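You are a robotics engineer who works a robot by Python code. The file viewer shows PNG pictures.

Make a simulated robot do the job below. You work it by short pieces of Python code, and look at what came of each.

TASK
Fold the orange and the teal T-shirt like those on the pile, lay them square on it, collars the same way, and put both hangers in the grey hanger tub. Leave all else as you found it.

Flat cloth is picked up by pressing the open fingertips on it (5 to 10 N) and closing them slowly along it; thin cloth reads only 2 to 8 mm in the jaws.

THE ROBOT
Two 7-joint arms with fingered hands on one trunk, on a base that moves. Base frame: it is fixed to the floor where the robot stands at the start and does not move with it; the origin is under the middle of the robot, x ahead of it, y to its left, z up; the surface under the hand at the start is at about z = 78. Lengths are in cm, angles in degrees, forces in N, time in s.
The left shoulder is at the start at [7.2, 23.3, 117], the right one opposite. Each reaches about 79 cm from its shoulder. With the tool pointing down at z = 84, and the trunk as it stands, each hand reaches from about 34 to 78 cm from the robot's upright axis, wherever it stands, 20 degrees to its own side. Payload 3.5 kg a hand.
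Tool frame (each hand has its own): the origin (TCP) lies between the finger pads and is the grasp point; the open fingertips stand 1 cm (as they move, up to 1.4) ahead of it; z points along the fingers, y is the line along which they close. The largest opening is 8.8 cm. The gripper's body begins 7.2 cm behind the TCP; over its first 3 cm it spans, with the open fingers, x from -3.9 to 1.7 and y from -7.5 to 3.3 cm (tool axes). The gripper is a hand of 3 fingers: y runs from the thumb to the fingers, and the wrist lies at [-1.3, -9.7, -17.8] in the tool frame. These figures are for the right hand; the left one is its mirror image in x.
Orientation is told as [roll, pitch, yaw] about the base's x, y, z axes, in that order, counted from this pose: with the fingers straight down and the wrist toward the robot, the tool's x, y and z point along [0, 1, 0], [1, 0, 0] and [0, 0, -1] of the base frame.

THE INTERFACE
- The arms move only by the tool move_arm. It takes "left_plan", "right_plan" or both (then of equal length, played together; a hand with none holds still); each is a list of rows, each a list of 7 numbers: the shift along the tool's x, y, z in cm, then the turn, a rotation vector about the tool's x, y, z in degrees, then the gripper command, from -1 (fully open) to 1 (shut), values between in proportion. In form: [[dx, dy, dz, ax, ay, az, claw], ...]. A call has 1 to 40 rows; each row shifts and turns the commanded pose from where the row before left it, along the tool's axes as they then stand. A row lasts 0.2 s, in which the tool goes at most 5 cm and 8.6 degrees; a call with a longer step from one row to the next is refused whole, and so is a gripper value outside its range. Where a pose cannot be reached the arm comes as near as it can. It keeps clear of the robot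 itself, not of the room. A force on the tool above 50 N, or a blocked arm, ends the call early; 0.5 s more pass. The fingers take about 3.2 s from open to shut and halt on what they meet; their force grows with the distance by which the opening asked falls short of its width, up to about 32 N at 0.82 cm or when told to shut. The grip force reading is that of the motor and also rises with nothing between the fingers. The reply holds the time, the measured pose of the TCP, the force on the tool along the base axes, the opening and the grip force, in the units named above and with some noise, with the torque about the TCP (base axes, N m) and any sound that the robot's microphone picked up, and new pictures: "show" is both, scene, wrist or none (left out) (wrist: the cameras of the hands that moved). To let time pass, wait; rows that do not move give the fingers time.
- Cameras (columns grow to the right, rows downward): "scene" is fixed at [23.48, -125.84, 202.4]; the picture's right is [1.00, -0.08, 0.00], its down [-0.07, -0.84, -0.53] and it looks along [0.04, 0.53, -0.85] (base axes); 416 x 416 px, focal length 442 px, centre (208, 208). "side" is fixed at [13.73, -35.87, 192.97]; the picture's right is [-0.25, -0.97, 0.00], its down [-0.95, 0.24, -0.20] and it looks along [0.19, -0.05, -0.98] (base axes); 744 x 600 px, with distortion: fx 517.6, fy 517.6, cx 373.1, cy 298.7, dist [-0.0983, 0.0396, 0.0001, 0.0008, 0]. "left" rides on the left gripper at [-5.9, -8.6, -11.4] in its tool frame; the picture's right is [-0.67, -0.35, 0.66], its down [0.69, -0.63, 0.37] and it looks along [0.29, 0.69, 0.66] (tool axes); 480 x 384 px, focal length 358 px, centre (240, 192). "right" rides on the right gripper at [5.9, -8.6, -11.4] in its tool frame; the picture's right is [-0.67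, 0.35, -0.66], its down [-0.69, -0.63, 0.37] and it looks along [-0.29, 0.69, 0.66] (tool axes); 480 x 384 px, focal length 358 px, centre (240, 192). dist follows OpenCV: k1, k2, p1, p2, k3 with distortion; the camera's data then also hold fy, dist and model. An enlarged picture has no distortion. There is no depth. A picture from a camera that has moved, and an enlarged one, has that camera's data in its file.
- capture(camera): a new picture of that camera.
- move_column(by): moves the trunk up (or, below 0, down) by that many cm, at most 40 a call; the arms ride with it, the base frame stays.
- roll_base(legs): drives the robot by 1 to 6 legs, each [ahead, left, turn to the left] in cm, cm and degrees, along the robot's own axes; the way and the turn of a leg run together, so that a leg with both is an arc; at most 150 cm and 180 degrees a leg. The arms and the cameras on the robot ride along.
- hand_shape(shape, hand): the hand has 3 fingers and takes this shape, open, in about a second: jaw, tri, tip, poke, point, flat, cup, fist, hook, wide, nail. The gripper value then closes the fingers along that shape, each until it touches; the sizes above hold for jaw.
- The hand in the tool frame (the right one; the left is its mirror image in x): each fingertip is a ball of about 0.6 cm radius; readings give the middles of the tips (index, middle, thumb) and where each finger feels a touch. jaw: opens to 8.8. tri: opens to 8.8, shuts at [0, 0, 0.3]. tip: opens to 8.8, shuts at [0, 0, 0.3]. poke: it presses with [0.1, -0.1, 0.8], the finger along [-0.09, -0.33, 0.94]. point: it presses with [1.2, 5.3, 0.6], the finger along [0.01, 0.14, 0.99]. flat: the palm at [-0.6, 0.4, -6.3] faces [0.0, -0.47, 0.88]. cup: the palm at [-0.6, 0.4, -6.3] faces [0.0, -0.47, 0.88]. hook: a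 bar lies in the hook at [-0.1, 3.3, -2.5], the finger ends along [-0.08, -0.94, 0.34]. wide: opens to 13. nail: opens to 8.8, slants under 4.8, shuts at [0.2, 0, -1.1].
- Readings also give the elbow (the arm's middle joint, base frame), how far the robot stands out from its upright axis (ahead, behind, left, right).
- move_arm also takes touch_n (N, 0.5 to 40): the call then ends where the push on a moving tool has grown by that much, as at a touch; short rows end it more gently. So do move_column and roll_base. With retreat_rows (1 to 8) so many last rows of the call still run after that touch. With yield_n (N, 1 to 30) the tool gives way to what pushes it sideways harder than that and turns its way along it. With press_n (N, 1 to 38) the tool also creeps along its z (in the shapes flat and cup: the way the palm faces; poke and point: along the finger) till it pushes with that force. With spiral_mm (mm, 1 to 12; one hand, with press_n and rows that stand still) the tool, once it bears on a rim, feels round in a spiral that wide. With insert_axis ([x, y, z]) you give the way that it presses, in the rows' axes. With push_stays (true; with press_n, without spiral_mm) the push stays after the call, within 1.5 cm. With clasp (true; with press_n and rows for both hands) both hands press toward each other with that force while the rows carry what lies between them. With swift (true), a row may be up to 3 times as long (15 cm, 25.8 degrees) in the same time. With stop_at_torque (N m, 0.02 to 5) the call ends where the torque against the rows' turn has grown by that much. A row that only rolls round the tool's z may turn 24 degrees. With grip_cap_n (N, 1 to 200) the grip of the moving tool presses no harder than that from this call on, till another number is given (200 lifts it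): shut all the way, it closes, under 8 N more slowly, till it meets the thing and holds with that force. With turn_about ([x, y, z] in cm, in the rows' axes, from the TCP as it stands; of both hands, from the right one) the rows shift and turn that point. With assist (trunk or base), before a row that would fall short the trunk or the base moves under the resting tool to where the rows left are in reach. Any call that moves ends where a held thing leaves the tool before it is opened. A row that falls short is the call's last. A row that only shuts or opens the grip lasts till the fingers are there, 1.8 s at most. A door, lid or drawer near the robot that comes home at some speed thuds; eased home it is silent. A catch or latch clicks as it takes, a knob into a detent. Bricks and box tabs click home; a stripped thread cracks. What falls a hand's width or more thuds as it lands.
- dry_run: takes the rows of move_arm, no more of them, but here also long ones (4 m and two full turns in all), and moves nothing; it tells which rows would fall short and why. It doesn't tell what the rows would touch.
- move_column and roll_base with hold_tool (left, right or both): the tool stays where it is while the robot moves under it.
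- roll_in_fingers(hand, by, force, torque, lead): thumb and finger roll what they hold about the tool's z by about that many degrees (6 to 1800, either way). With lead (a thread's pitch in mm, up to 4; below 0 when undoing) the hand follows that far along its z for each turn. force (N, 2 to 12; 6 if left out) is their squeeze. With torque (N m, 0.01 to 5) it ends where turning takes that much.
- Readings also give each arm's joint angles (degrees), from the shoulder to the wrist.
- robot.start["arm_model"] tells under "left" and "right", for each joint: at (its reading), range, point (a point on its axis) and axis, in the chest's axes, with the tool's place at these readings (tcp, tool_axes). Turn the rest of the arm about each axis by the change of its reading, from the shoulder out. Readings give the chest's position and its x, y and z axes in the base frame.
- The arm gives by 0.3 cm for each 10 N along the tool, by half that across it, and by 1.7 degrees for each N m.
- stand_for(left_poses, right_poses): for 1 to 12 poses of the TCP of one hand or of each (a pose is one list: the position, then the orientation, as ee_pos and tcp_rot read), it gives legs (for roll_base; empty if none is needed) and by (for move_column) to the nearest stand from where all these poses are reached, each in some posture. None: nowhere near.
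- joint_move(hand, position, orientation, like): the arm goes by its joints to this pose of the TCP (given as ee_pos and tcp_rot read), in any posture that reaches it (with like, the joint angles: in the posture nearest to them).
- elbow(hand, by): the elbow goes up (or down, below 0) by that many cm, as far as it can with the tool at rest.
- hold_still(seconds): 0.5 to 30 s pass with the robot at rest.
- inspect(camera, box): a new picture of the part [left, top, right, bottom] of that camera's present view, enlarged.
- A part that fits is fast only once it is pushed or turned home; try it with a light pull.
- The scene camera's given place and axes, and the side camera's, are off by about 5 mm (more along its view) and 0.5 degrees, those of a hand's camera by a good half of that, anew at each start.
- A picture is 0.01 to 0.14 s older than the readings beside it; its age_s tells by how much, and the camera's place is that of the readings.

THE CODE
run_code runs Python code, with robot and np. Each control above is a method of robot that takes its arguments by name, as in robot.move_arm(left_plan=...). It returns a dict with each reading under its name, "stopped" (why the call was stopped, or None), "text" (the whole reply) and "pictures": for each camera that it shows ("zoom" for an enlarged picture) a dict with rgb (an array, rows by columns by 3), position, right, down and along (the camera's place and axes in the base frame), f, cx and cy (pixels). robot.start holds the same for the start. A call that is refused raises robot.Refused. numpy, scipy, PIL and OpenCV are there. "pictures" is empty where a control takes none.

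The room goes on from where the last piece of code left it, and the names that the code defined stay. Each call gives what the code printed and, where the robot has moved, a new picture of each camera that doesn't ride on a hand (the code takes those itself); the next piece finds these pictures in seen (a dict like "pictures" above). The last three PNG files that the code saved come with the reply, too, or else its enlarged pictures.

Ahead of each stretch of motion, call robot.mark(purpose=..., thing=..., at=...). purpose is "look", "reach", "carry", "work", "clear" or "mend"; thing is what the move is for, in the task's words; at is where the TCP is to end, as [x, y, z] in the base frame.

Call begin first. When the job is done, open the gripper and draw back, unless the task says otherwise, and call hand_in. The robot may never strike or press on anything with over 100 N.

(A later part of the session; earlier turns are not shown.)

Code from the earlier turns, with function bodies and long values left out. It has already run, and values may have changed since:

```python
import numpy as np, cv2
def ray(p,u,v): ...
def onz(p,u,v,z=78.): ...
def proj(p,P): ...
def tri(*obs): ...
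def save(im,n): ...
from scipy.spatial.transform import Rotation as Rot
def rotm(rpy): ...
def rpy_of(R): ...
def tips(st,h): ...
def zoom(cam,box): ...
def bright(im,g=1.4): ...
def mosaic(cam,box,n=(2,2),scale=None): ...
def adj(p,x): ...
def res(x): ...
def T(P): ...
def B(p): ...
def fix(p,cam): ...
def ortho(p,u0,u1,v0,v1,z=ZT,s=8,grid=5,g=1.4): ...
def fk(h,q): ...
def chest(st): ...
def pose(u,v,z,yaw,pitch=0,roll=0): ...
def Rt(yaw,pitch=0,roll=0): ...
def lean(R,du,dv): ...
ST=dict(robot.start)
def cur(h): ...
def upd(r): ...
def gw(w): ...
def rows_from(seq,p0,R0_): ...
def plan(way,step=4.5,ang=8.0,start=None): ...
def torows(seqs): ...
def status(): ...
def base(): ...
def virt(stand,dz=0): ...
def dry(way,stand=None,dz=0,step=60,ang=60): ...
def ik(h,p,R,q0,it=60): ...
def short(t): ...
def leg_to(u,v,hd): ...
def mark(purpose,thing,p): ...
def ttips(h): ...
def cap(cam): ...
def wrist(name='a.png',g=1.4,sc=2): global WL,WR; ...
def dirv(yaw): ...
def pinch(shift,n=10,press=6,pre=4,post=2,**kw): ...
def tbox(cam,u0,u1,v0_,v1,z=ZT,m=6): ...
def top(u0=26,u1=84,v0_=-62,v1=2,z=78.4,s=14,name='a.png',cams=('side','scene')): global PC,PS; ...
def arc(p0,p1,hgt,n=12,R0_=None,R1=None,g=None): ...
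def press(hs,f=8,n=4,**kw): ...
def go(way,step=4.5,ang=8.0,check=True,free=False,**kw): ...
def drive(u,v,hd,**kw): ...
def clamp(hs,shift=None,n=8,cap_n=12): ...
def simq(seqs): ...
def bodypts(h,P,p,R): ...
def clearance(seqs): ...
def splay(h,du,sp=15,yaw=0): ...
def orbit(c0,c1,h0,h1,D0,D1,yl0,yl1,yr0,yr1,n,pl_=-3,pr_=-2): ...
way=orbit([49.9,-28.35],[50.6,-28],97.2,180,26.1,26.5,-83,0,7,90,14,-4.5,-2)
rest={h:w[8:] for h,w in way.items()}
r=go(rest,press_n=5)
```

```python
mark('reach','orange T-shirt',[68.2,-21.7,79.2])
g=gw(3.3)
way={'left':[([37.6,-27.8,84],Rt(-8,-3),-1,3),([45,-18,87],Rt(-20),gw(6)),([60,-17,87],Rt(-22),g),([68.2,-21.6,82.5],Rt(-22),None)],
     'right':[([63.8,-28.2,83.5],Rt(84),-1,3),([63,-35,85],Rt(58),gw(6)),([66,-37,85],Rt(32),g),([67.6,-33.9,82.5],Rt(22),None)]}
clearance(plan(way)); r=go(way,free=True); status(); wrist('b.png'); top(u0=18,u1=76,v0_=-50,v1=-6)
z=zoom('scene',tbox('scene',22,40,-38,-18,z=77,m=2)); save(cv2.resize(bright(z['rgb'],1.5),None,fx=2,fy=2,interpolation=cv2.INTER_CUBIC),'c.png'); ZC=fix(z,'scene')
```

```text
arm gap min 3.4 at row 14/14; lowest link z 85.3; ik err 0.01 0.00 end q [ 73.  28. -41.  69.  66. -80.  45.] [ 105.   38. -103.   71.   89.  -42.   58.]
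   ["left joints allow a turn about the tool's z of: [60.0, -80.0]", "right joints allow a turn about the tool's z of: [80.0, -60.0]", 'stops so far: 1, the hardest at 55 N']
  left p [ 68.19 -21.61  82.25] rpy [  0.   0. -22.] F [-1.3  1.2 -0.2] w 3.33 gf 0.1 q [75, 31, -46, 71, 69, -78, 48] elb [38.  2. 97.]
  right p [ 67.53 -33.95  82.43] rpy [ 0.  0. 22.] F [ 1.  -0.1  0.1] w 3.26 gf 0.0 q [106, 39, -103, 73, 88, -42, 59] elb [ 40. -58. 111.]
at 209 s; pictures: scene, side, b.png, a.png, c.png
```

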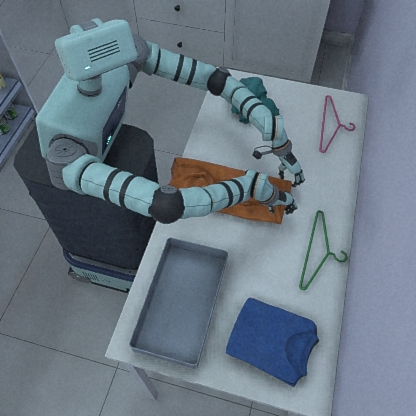

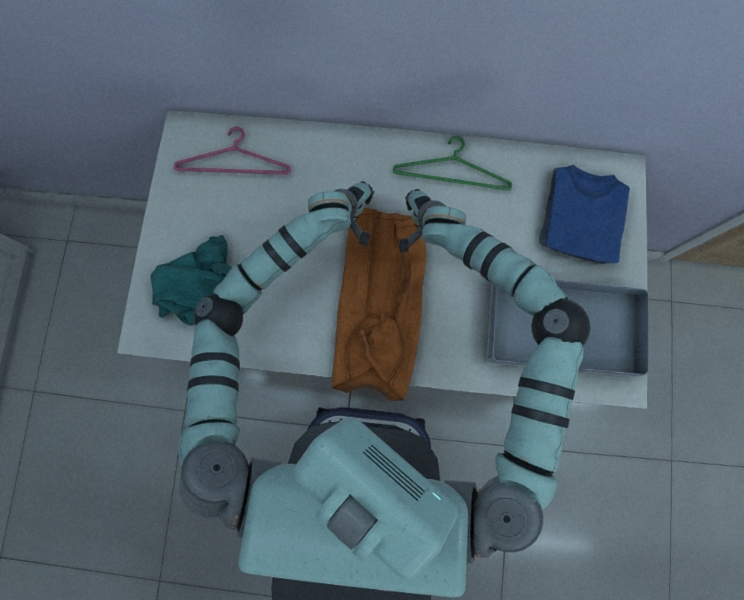

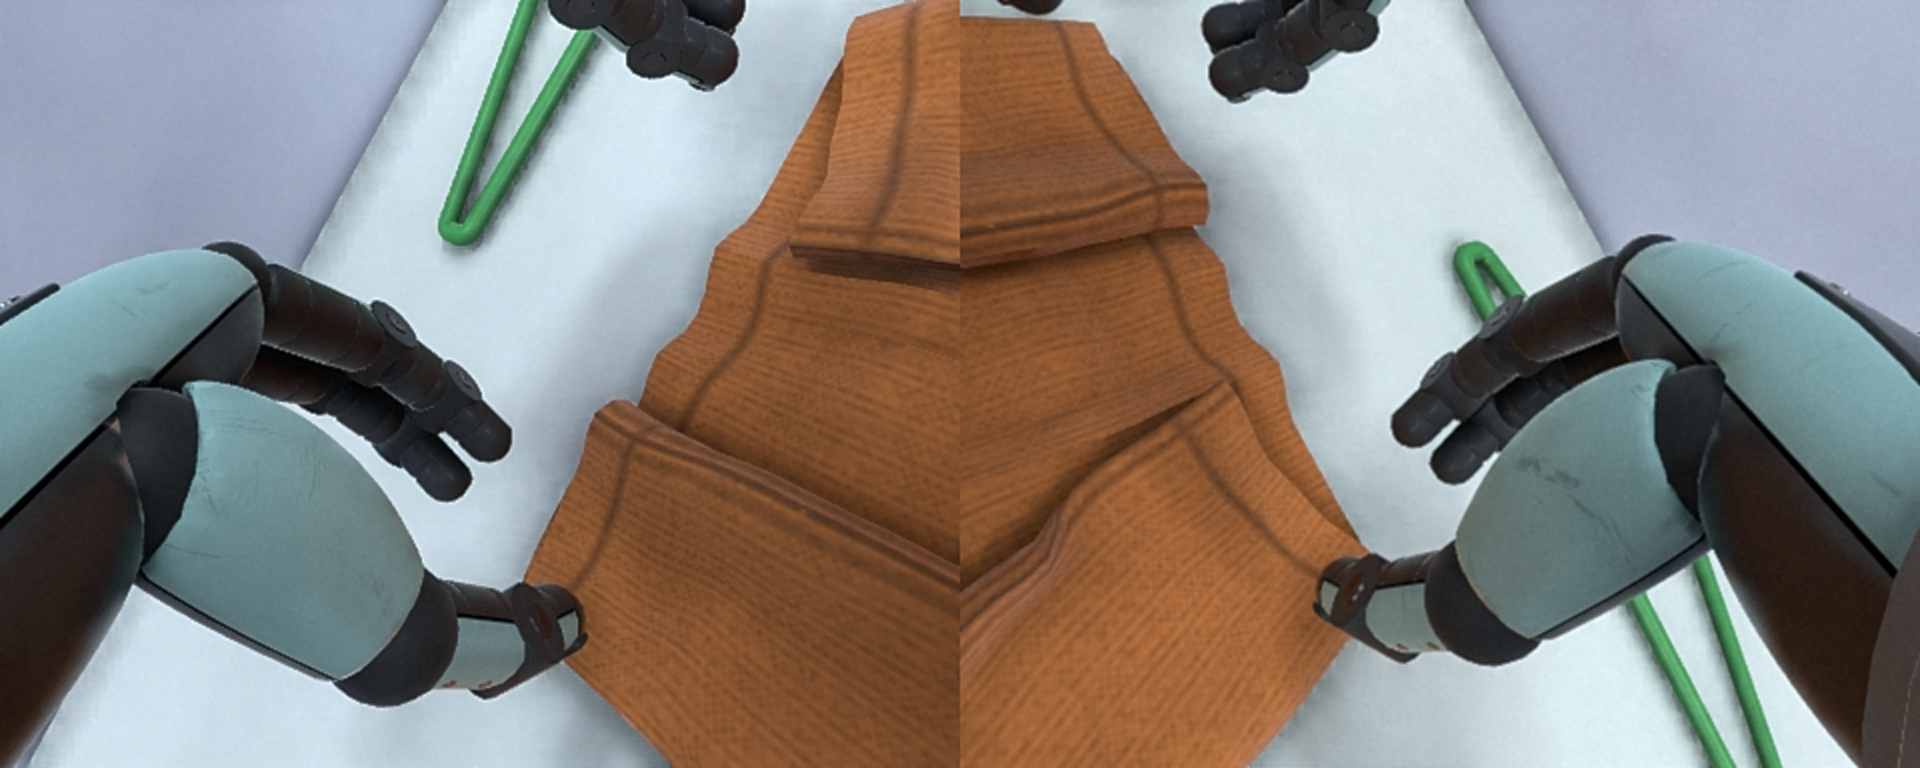

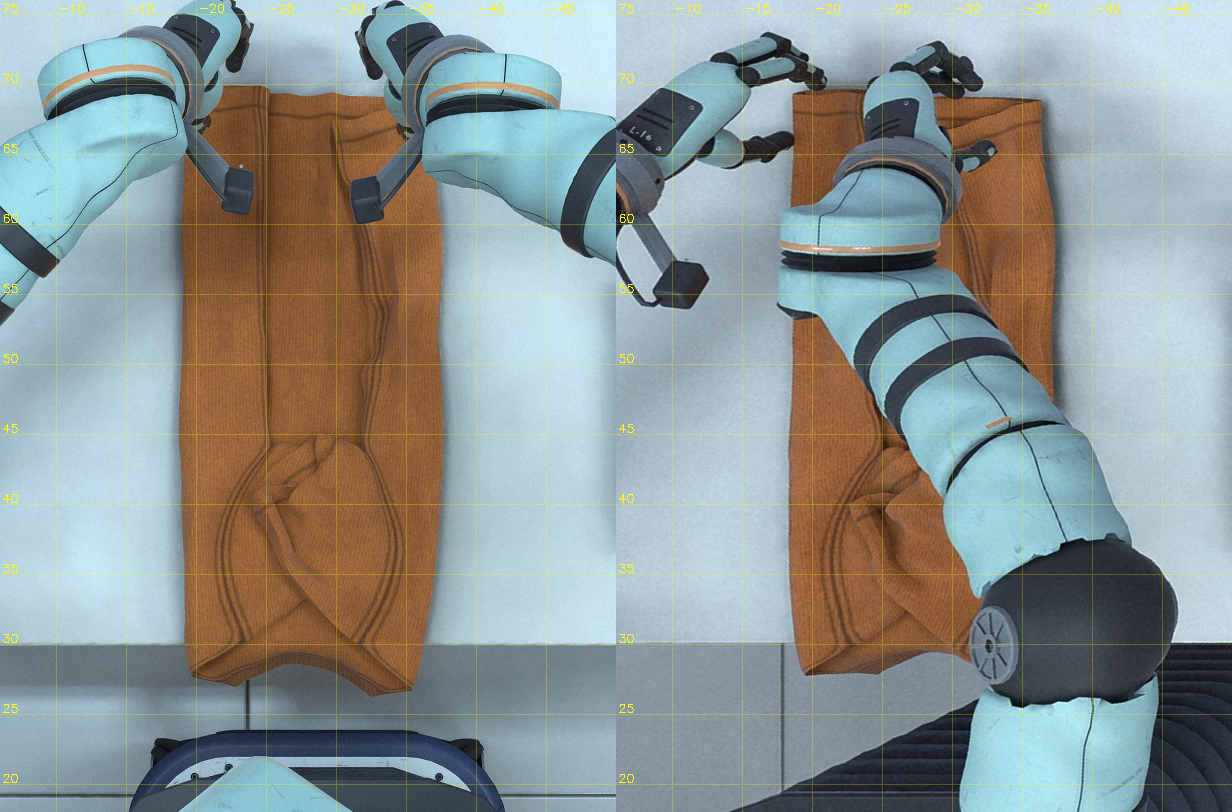

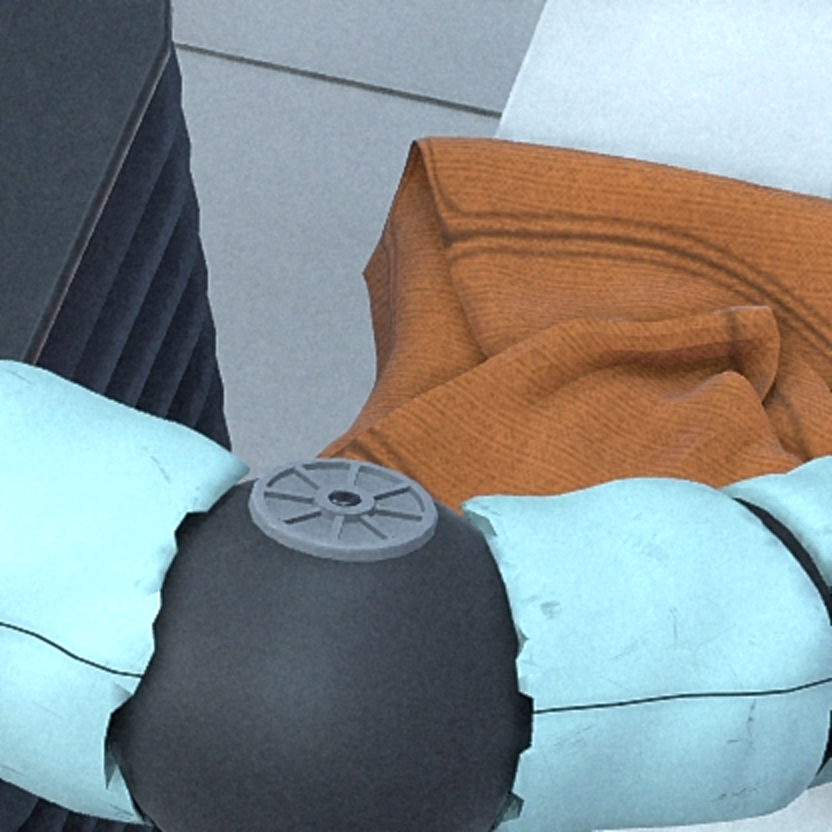

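```python
r=go({'left':[([68.6,-21.7,79.35],None,None,3)],'right':[([67.9,-33.8,79.35],None,None,3)]})
mark('work','orange T-shirt',[67.5,-21.5,79])
r=pinch({'left':-1.2,'right':-1.2},n=9,pre=4,press=5,grip_cap_n=15); status(); print(ST['left_fingertips'],ST['right_fingertips']); wrist('b.png')
z=zoom('scene',tbox('scene',62,74,-38,-18,z=79,m=2)); save(cv2.resize(bright(z['rgb'],1.5),None,fx=2,fy=2,interpolation=cv2.INTER_CUBIC),'c.png')
```

```text
["left joints allow a turn about the tool's z of: [50.0, -80.0]", "right joints allow a turn about the tool's z of: [80.0, -10.0]", 'stops so far: 1, the hardest at 55 N']
['t: 213.7', "left joints allow a turn about the tool's z of: [60.0, -90.0]", "right joints allow a turn about the tool's z of: [90.0, -10.0]", 'stops so far: 1, the hardest at 55 N'] None
  left p [ 67.51 -21.41  79.14] rpy [  1.   0. -22.] F [1.3 0.8 6. ] w 0.59 gf 15.0 q [72, 30, -47, 71, 65, -74, 47] elb [37.  2. 96.]
  right p [ 66.8  -34.27  79.05] rpy [ 0.  0. 22.] F [-0.2  0.7  5.5] w 0.7 gf 14.8 q [102, 38, -103, 73, 82, -40, 63] elb [ 40. -58. 109.]
[[-0.44, 0.94, 0.35], [0.89, 0.67, 0.21], [-0.16, -0.23, 0.01]] [[0.48, 0.84, 0.34], [-0.9, 0.79, 0.25], [0.11, -0.35, -0.01]]
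at 215 s; pictures: scene, side, b.png, c.png
```

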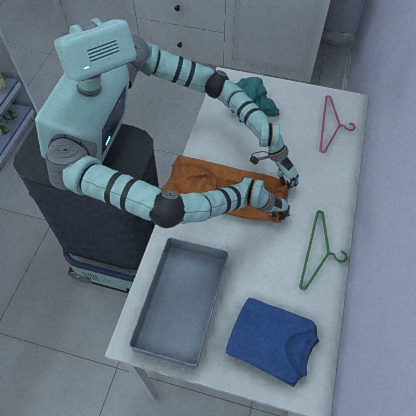

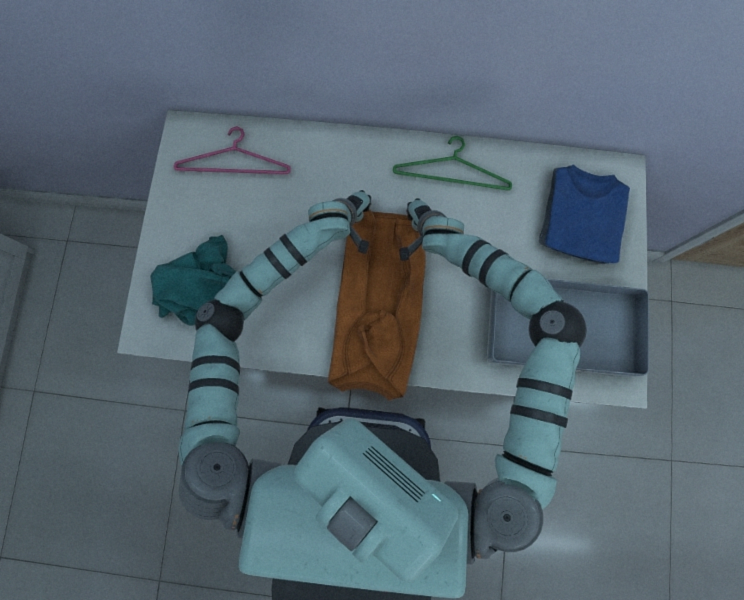

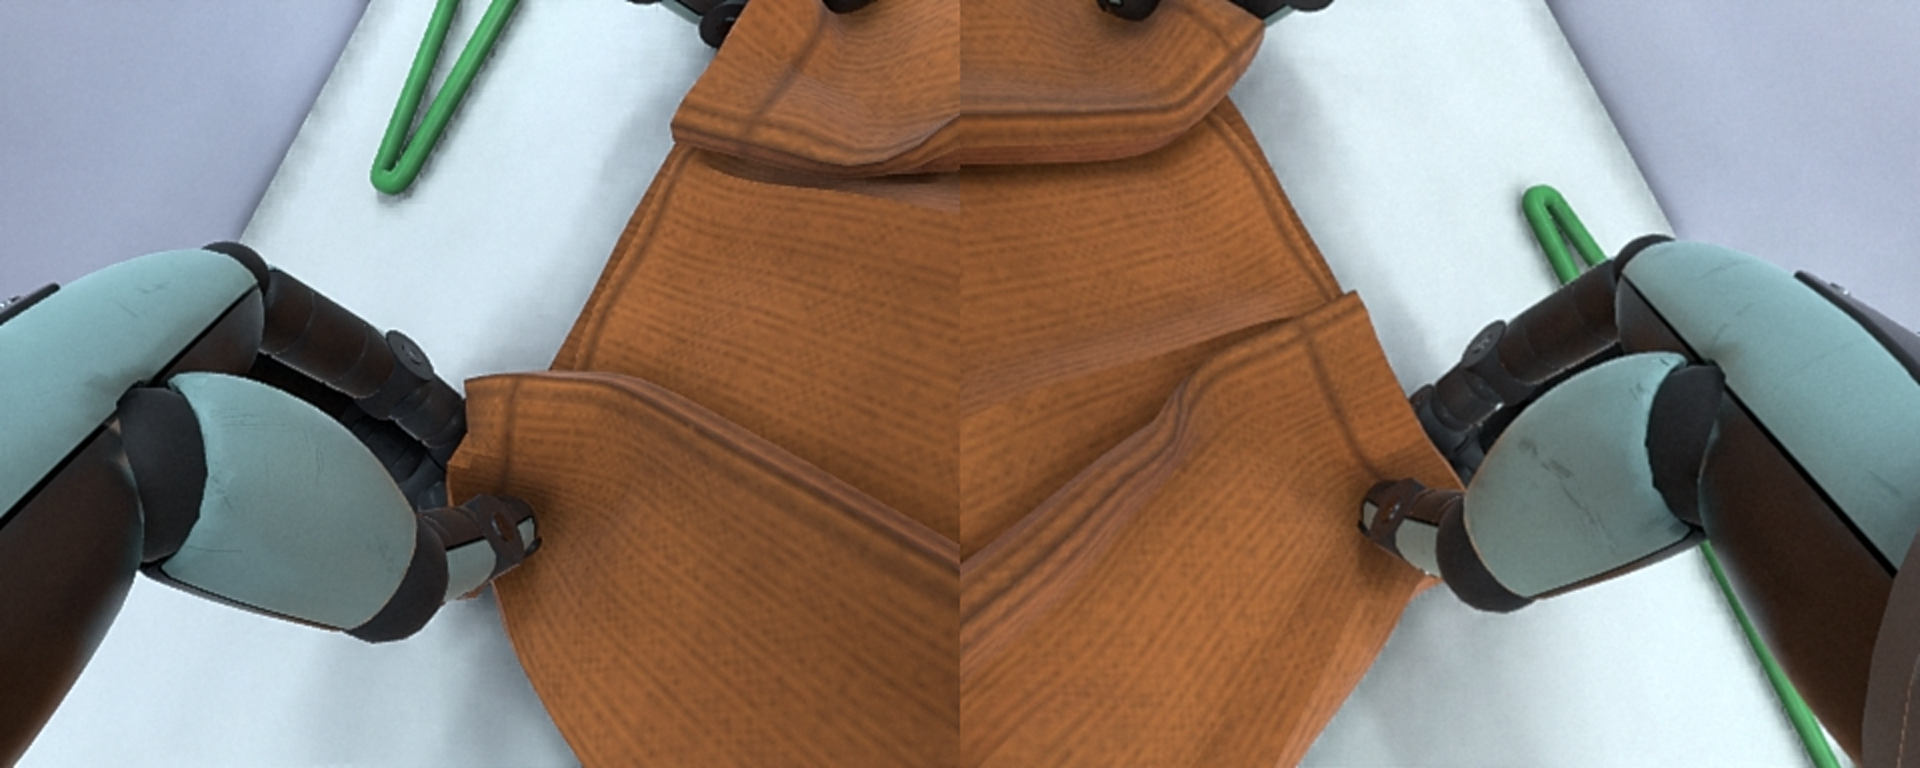

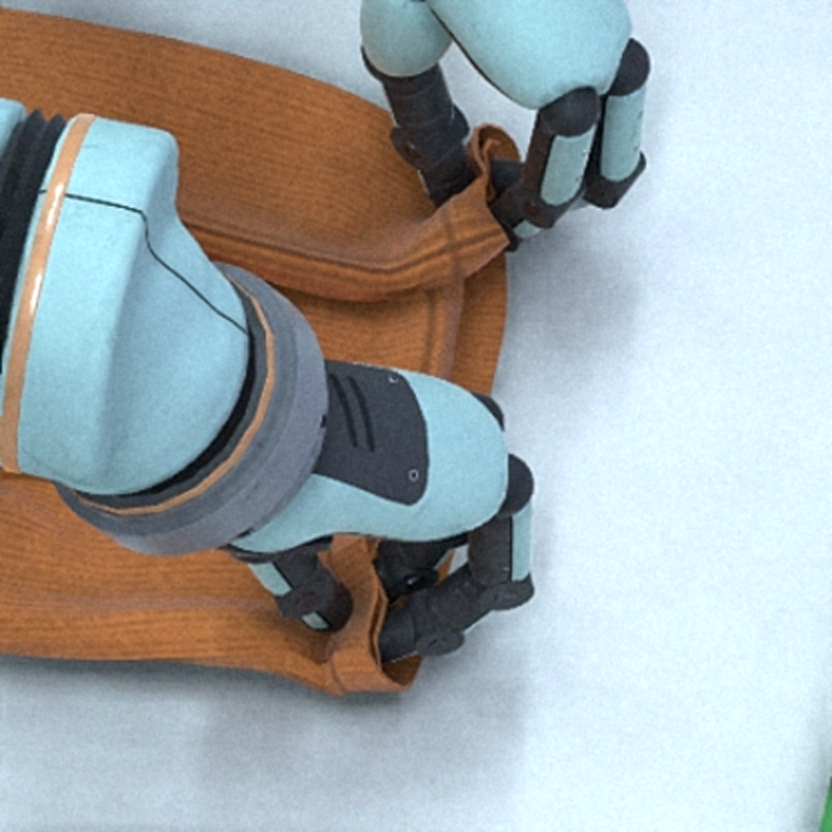

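```python
def blend(Ra,Rb,t): return Ra@Rot.from_rotvec(Rot.from_matrix(Ra.T@Rb).as_rotvec()*t).as_matrix()
way={}
for h,v in(('left',-21.35),('right',-34.15)):
    p,R=cur(h); sg=1 if h=='right' else -1; R1=splay(h,30,9,sg*10)
    way[h]=[([48.3+(p[0]-48.3)*np.cos(a),p[1]+(v-p[1])*k/8,79.2+17.3*np.sin(a)],blend(R,R1,k/8),None) for k,a in zip(range(1,9),np.radians(np.linspace(7.5,60,8)))]
clearance(plan(way))
mark('work','orange T-shirt',[29.8,-21.3,80.8])
r=go(way); status(); wrist('b.png')
z=zoom('scene',tbox('scene',26,70,-40,-16,z=86,m=8)); save(cv2.resize(bright(z['rgb'],1.5),None,fx=2,fy=2,interpolation=cv2.INTER_CUBIC),'c.png')
```

```text
arm gap min 3.4 at row 8/8; lowest link z 86.2; ik err 0.00 0.00 end q [ 60.  42. -39. 122.  39. -92.  86.] [103.  58. -92. 123.  40. -79. 127.]
   ["left joints allow a turn about the tool's z of: [300.0, -80.0]", "right joints allow a turn about the tool's z of: [40.0, -260.0]", 'stops so far: 1, the hardest at 55 N']
  left p [ 57.94 -21.19  94.08] rpy [ -3. -31. -11.] F [-1.5 -1.1  0. ] w 0.48 gf 15.1 q [59, 42, -38, 123, 40, -92, 86] elb [32.  9. 93.]
  right p [ 57.56 -34.13  93.98] rpy [  3. -31.  11.] F [-0.9 -0.1  0.8] w 0.67 gf 15.0 q [102, 58, -90, 124, 40, -81, 126] elb [ 36. -67. 113.]
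at 217 s; pictures: scene, side, b.png, c.png
```

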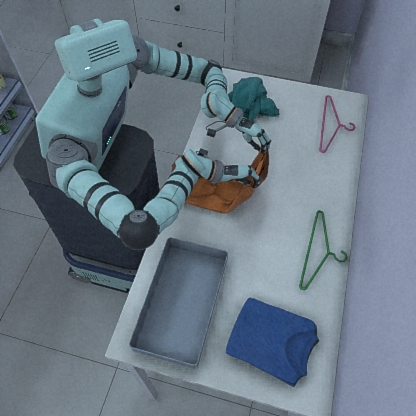

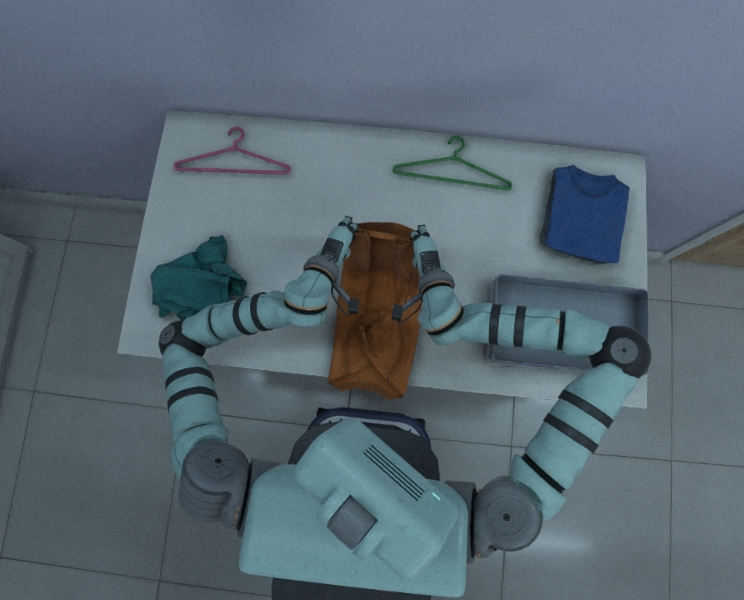

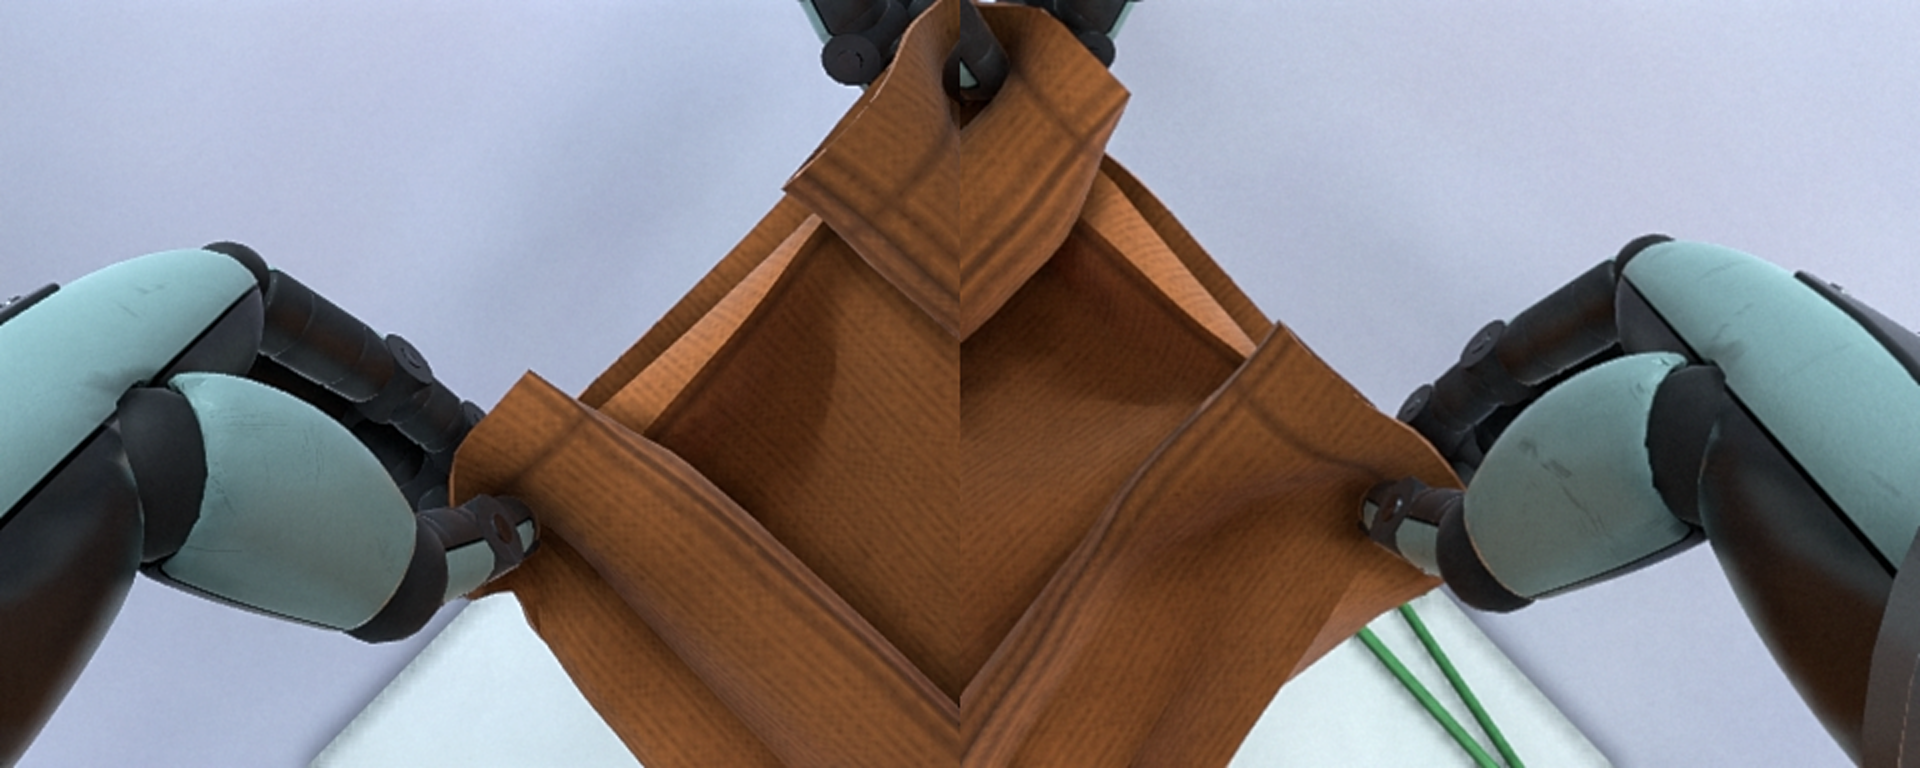

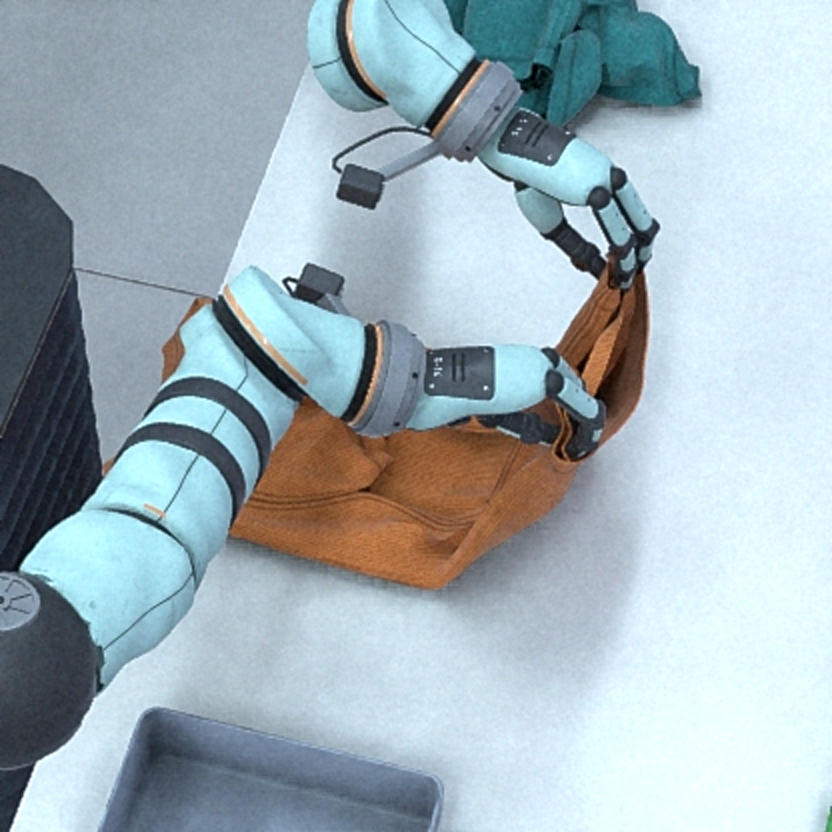

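```python
status()
import inspect as _i
top(15,95,-60,10,78.3,8,'a.png')
wrist('b.png')
```

```text
left p [ 57.94 -21.19  94.08] rpy [ -3. -31. -11.] F [-1.5 -1.1  0. ] w 0.48 gf 15.1 q [59, 42, -38, 123, 40, -92, 86] elb [32.  9. 93.]
  right p [ 57.56 -34.13  93.98] rpy [  3. -31.  11.] F [-0.9 -0.1  0.8] w 0.67 gf 15.0 q [102, 58, -90, 124, 40, -81, 126] elb [ 36. -67. 113.]
at 217 s; pictures: a.png, b.png
```

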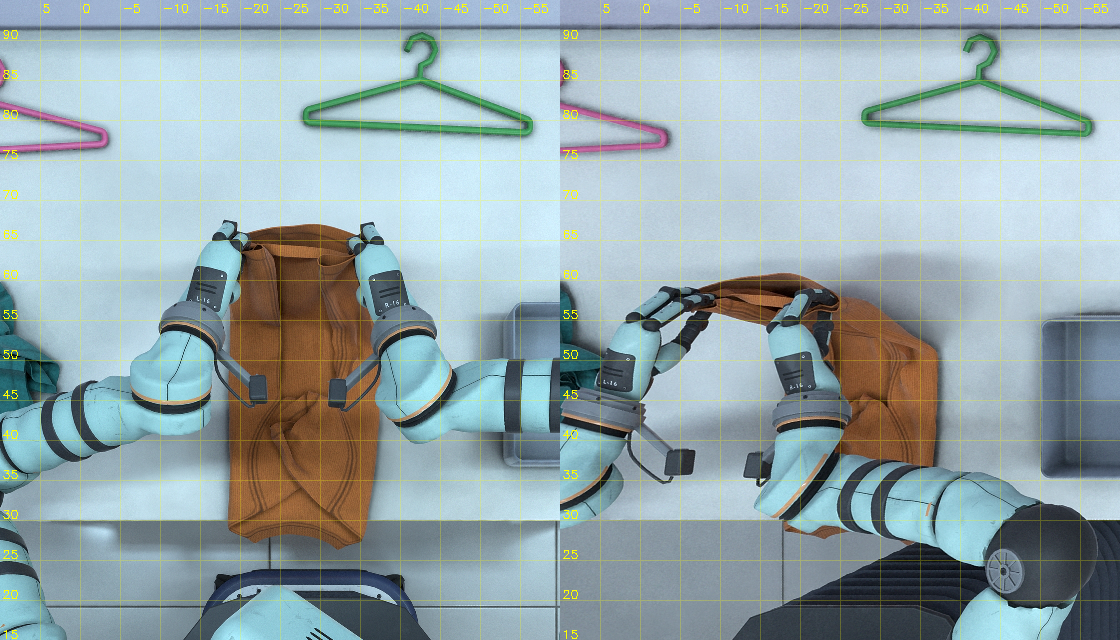

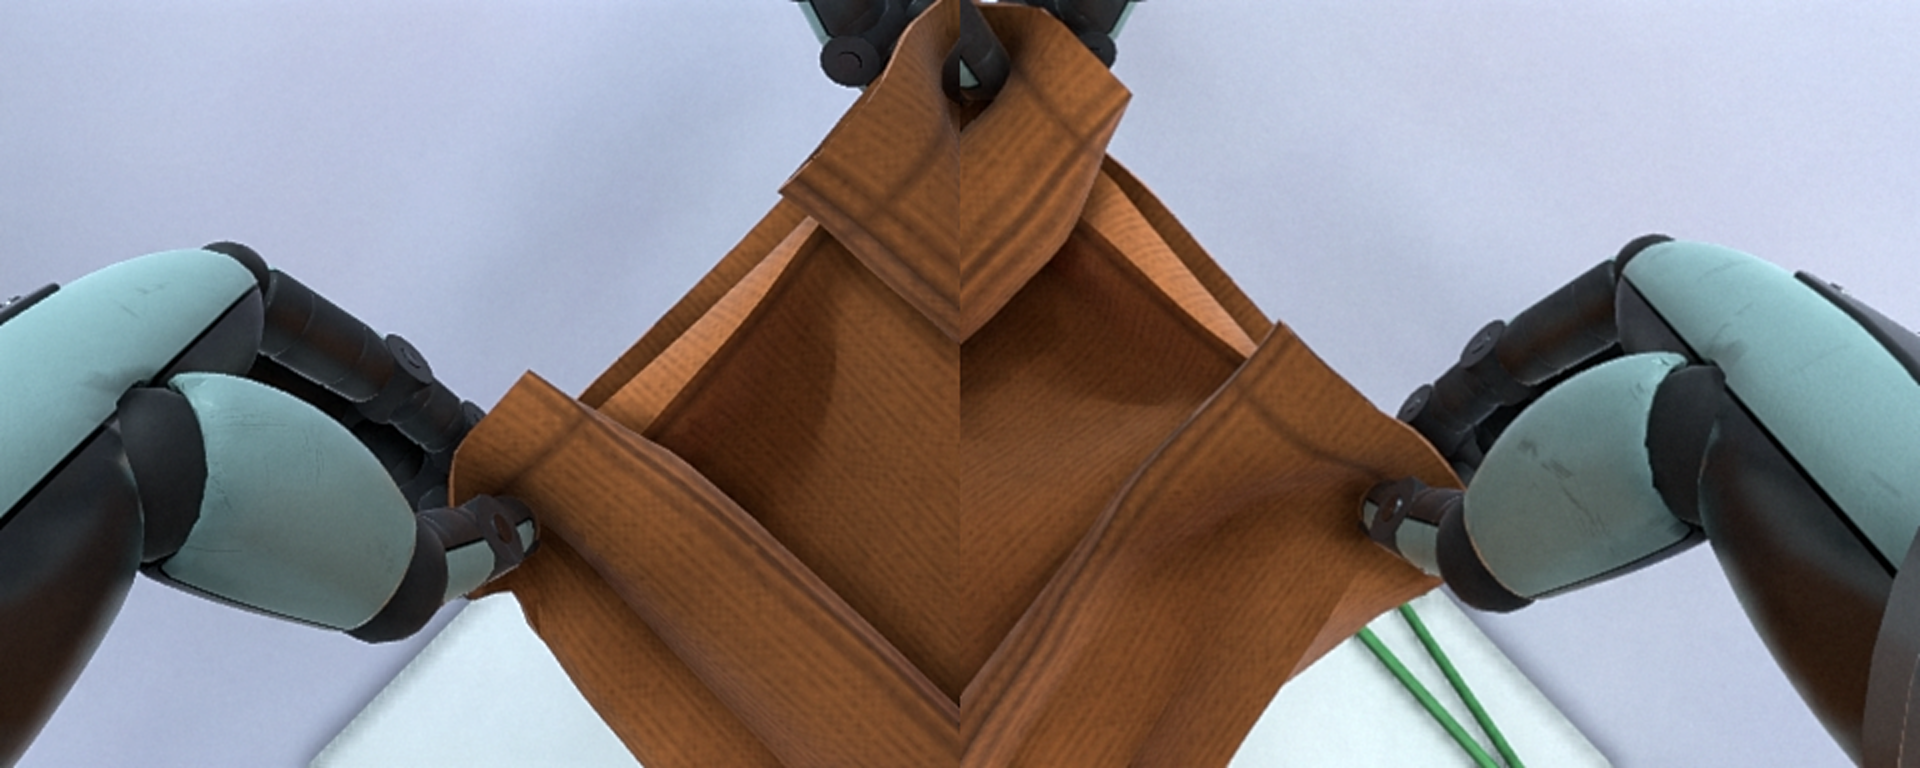

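```python
for bu in (-18.6,-20,-22):
  for L in (55,65):
    way={'left':[(np.array([29.8,-21.35,80.8]),splay('left',L),None)],'right':[(np.array([29.8,-34.15,80.8]),splay('right',L),None)]}
    try:
        print(bu,L,dry(way,stand=(bu,-28.5,0.2)))
    except Exception as e: print('err',e)
print(base())
for h in ('left','right'):
    print(h, np.round(splay(h,65),2), np.round(ttips(h),2))
```

```text
-18.6 55 every row is in reach
left fingertips at the last pose, as now bent (base frame): [[38.9, -37.6, 81.4], [39.3, -36.4, 81.0], [38.2, -37.0, 80.6]]
right fingertips at the last pose, as now bent (base frame): [[34.7, -48.5, 81.4], [34.4, -49.9, 81.2], [33.8, -48.7, 80.6]]
-18.6 65 every row is in reach
left fingertips at the last pose, as now bent (base frame): [[38.8, -37.6, 81.5], [39.3, -36.4, 81.1], [38.3, -37.0, 80.6]]
right fingertips at the last pose, as now bent (base frame): [[34.6, -48.5, 81.5], [34.3, -49.9, 81.3], [33.8, -48.7, 80.6]]
-20 55 every row is in reach
left fingertips at the last pose, as now bent (base frame): [[40.2, -38.1, 81.4], [40.6, -36.9, 81.0], [39.6, -37.5, 80.6]]
right fingertips at the last pose, as now bent (base frame): [[36.0, -49.0, 81.4], [35.7, -50.4, 81.1], [35.1, -49.2, 80.6]]
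-20 65 every row is in reach
left fingertips at the last pose, as now bent (base frame): [[40.1, -38.0, 81.5], [40.6, -36.9, 81.1], [39.6, -37.5, 80.6]]
right fingertips at the last pose, as now bent (base frame): [[35.9, -49.0, 81.5], [35.6, -50.3, 81.3], [35.1, -49.2, 80.6]]
-22 55 every row is in reach
left fingertips at the last pose, as now bent (base frame): [[42.1, -38.8, 81.4], [42.5, -37.6, 80.9], [41.4, -38.2, 80.6]]
right fingertips at the last pose, as now bent (base frame): [[37.9, -49.7, 81.4], [37.5, -51.0, 81.1], [37.0, -49.9, 80.6]]
-22 65 every row is in reach
left fingertips at the last pose, as now bent (base frame): [[42.0, -38.7, 81.5], [42.4, -37.5, 81.1], [41.5, -38.2, 80.6]]
right fingertips at the last pose, as now bent (base frame): [[37.8, -49.7, 81.5], [37.5, -51.0, 81.3], [37.0, -49.9, 80.5]]
[  0.41 -28.51   0.21]
left [[ 0.23  0.42  0.88]
 [ 0.97  0.   -0.26]
 [-0.11  0.91 -0.41]] [[ 58.71 -21.78  94.31]
 [ 58.72 -20.44  94.1 ]
 [ 57.76 -21.31  93.99]]
right [[-0.23  0.42  0.88]
 [ 0.97  0.    0.26]
 [ 0.11  0.91 -0.41]] [[ 58.33 -33.37  94.19]
 [ 58.45 -34.68  94.15]
 [ 57.28 -34.    93.87]]
at 217 s; pictures: scene, side
```

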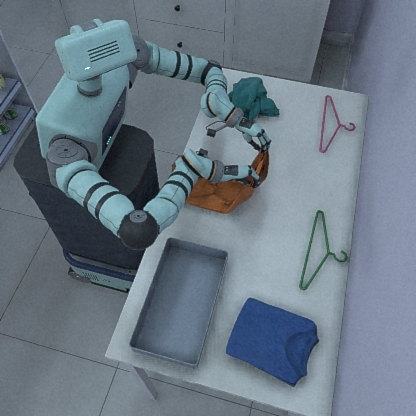

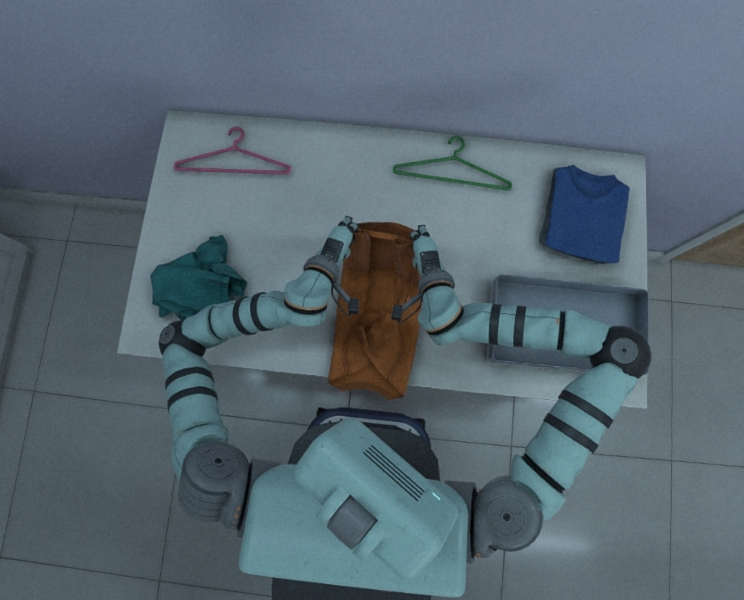

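```python
mark('work','orange T-shirt',np.array([29.8,-27.7,80.8]))
r=drive(-18.8,-28.5,0.2)
status(); print(base())
top(15,75,-55,0,78.3,10,'a.png')
wrist('b.png')
```

```text
drive [-19.2   0.1  -0. ] None [-18.7  -28.27  -0.09]
  left p [ 39.23 -21.21  93.99] rpy [ -3. -31. -12.] F [-2.3 -1.4  1. ] w 0.48 gf 14.4 q [59, 42, -38, 123, 40, -92, 86] elb [14.  9. 93.]
  right p [ 38.81 -34.13  93.89] rpy [  3. -31.  11.] F [-0.7 -0.1  0.8] w 0.67 gf 14.8 q [102, 58, -90, 124, 40, -81, 126] elb [ 17. -67. 113.]
[-18.7  -28.27  -0.09]
at 220 s; pictures: scene, side, a.png, b.png
```

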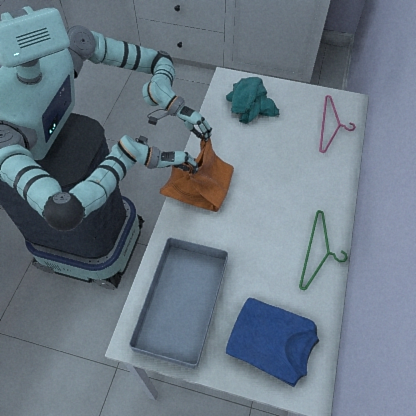

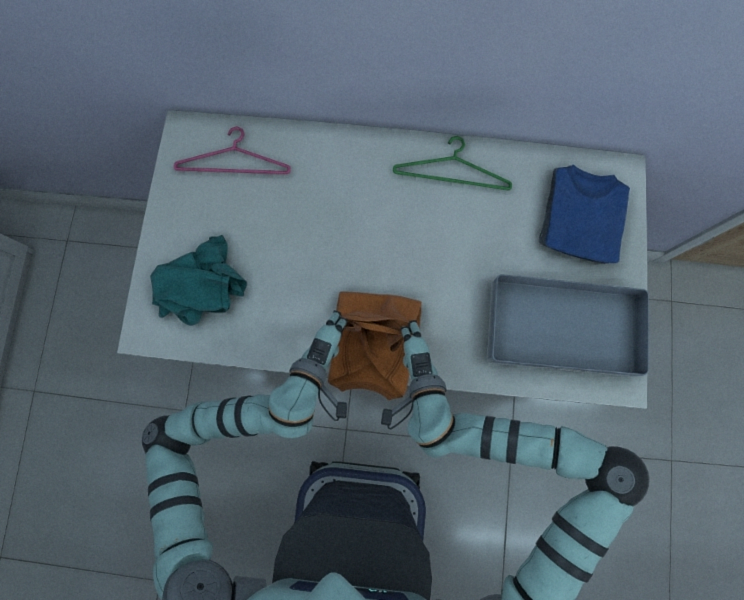

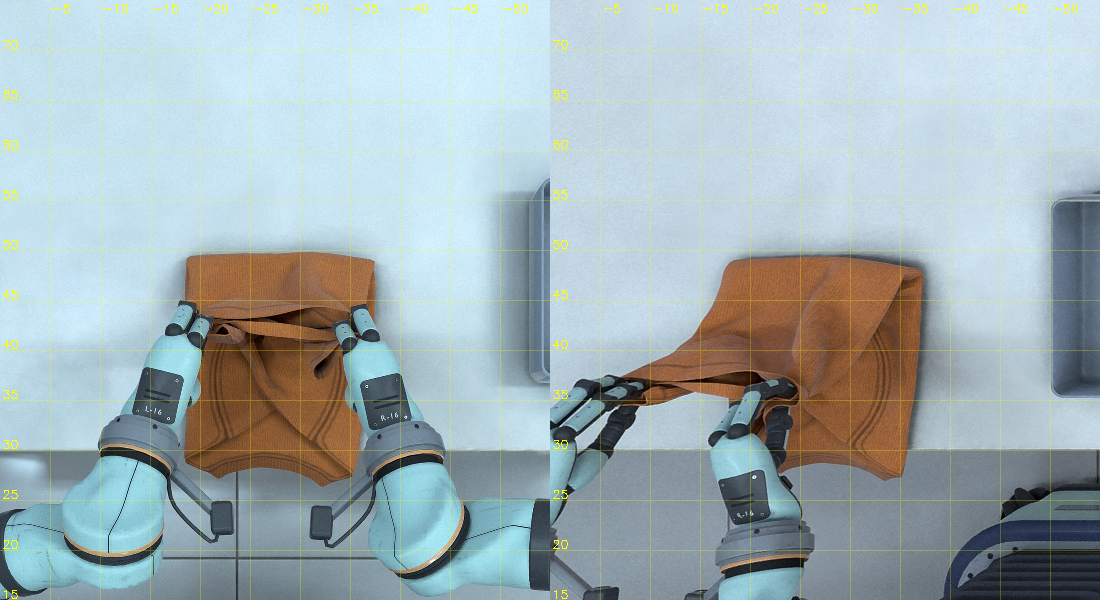

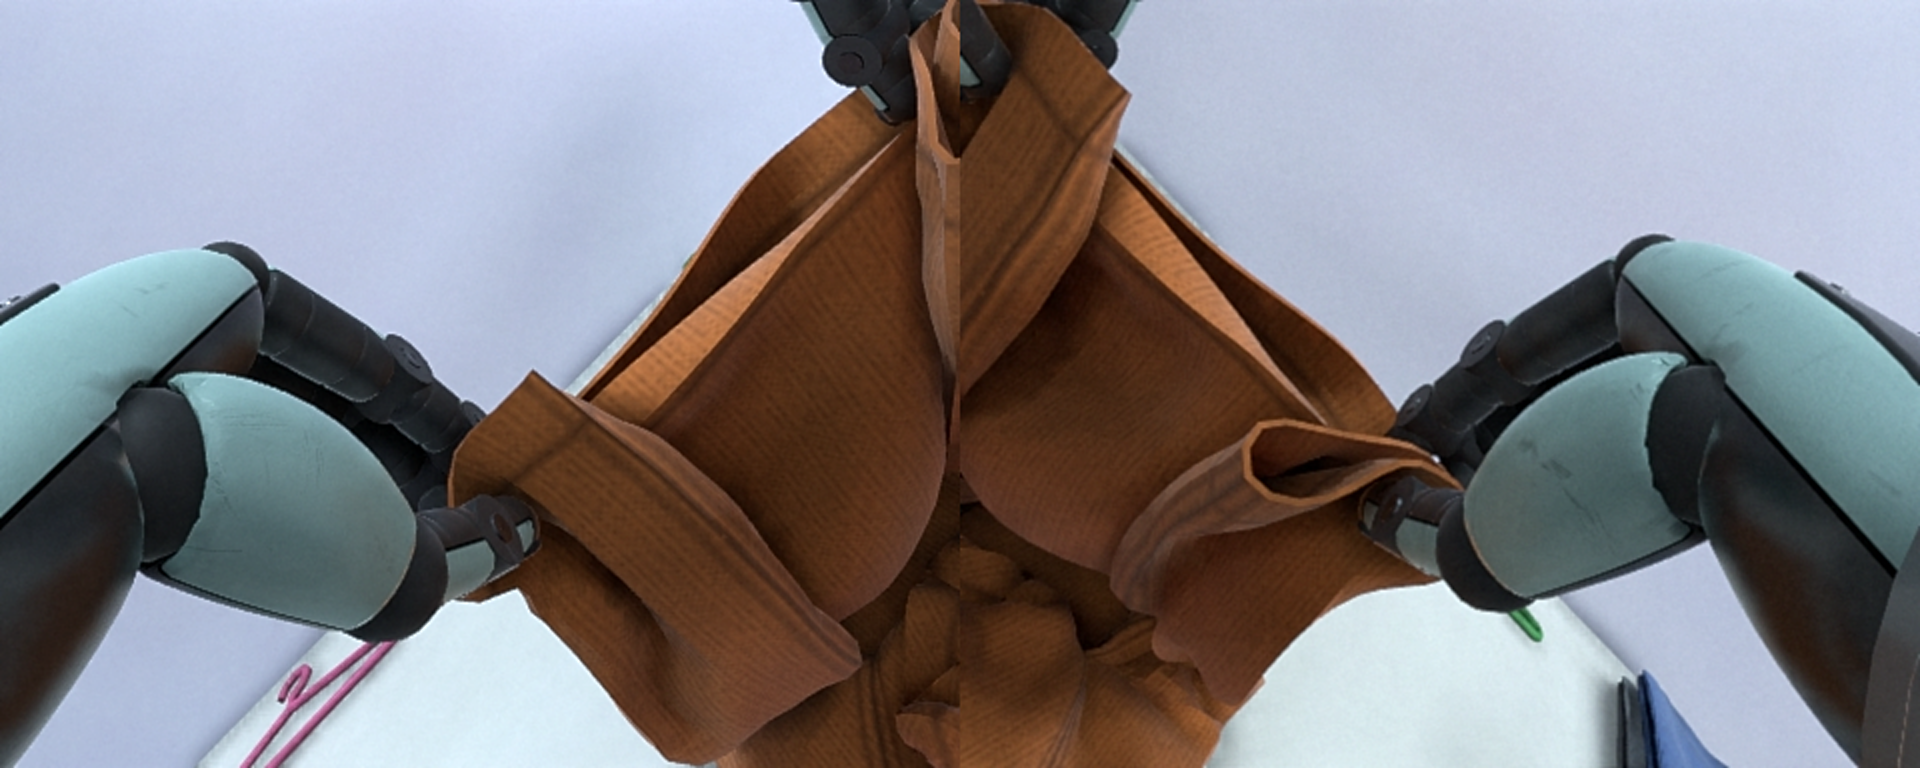

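```python
mark('work','orange T-shirt',np.array([29.8,-27.7,80.8]))
way={}
for h,v,s in (('left',-21.25,1),('right',-34.15,-1)):
    R0=cur(h)[1] if isinstance(cur(h),tuple) else None
    R1=splay(h,60)
    pts=[(36.0,91.7,0.35),(33.4,88.7,0.7),(31.6,85.2,1.0)]
    way[h]=[(np.array([u,v,z]),blend(R0,R1,t),None) for u,z,t in pts]
print(clearance(plan(way)))
r=go(way,step=2.0,ang=5)
status()
top(15,65,-55,0,79,10,'a.png')
wrist('b.png')
```

```text
arm gap min 1.4 at row 1/12; lowest link z 64.5; ik err 0.02 5.68 end q [  27.   35.  -52.  101. -100.  -66.  154.] [  41.   26.  -69.   80.  -78. -115.  170.]
1.4029253532644121
DRY: left hand would fall short: row 18 (row 18: joint 4 at its end (1 is at the shoulder); short by 0.7 cm and 3.0 degrees; another posture of the arm reaches the last pose; with assist the robot looks for a place from which the rows are in reach)
Traceback (most recent call last):
  File "code71", line 9, in <module>
    r=go(way,step=2.0,ang=5)
  File "code36", line 12, in go
    if 'every row is in reach' not in t: print('DRY:',short(t)); raise RuntimeError('out of reach')
                                                                 ^^^^^^^^^^^^^^^^^^^^^^^^^^^^^^^^^^
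RuntimeError: out of reach
at 220 s; pictures: scene, side
```

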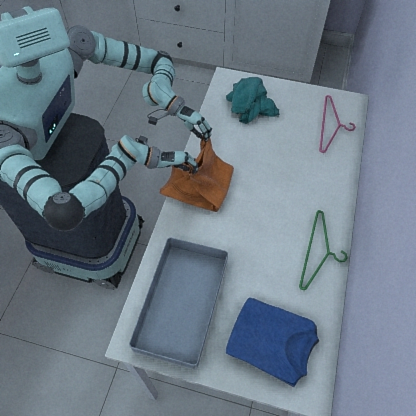

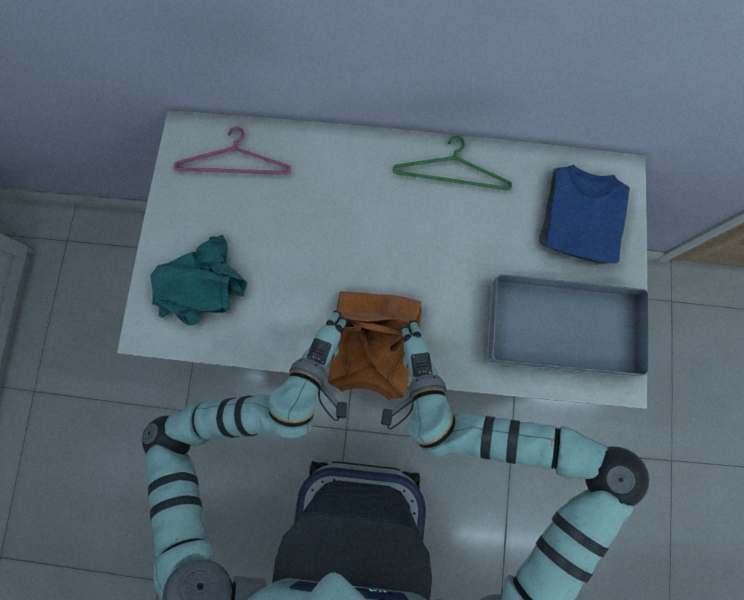

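```python
print(cur('left'))
print(np.round(splay('left',30,9,10),2))
P=plan(way,2.0,5)
print(type(P), {k:len(v) for k,v in P.items()})
for L in (40,50,60,70):
  for sp,yw in ((15,0),(9,10),(12,5)):
    w={}
    for h,v,s in (('left',-21.25,1),('right',-34.15,-1)):
        R0=cur(h)[1]; R1=splay(h,L,sp,-s*yw*-1 if False else (yw if h=='left' else -yw))
        pts=[(36.0,91.7,0.35),(33.4,88.7,0.7),(31.6,85.2,1.0),(29.8,80.8,1.0)]
        w[h]=[(np.array([u,v,z]),blend(R0,R1,t),None) for u,z,t in pts]
    print(L,sp,yw,short(dry(w,step=4.5,ang=8))[:260])
```

```text
(array([ 39.23, -21.21,  93.99]), array([[ 0.17, -0.04,  0.98],
       [ 0.98, -0.05, -0.17],
       [ 0.05,  1.  ,  0.03]]))
[[-0.13  0.    0.99]
 [ 0.98  0.12  0.13]
 [-0.11  0.99 -0.02]]
<class 'dict'> {'left': 18, 'right': 18}
40 15 0 every row is in reach
40 9 10 every row is in reach
40 12 5 every row is in reach
50 15 0 every row is in reach
50 9 10 every row is in reach
50 12 5 left hand would fall short: row 12, 13 (row 12: joint 4 at its end (1 is at the shoulder); short by 1.7 cm and 0.0 degrees; the last pose is in reach with the trunk moved by -10.0 cm; with assist the robot looks for a place from which the rows are in reach) | 
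60 15 0 every row is in reach
60 9 10 every row is in reach
60 12 5 every row is in reach
70 15 0 every row is in reach
70 9 10 every row is in reach
70 12 5 left hand would fall short: row 12, 13, 14 (row 12: joint 4 at its end (1 is at the shoulder); short by 1.2 cm and 7.0 degrees; the last pose is in reach with the trunk moved by 10.0 cm; with assist the robot looks for a place from which the rows are in reach)
at 220 s; pictures: scene, side
```

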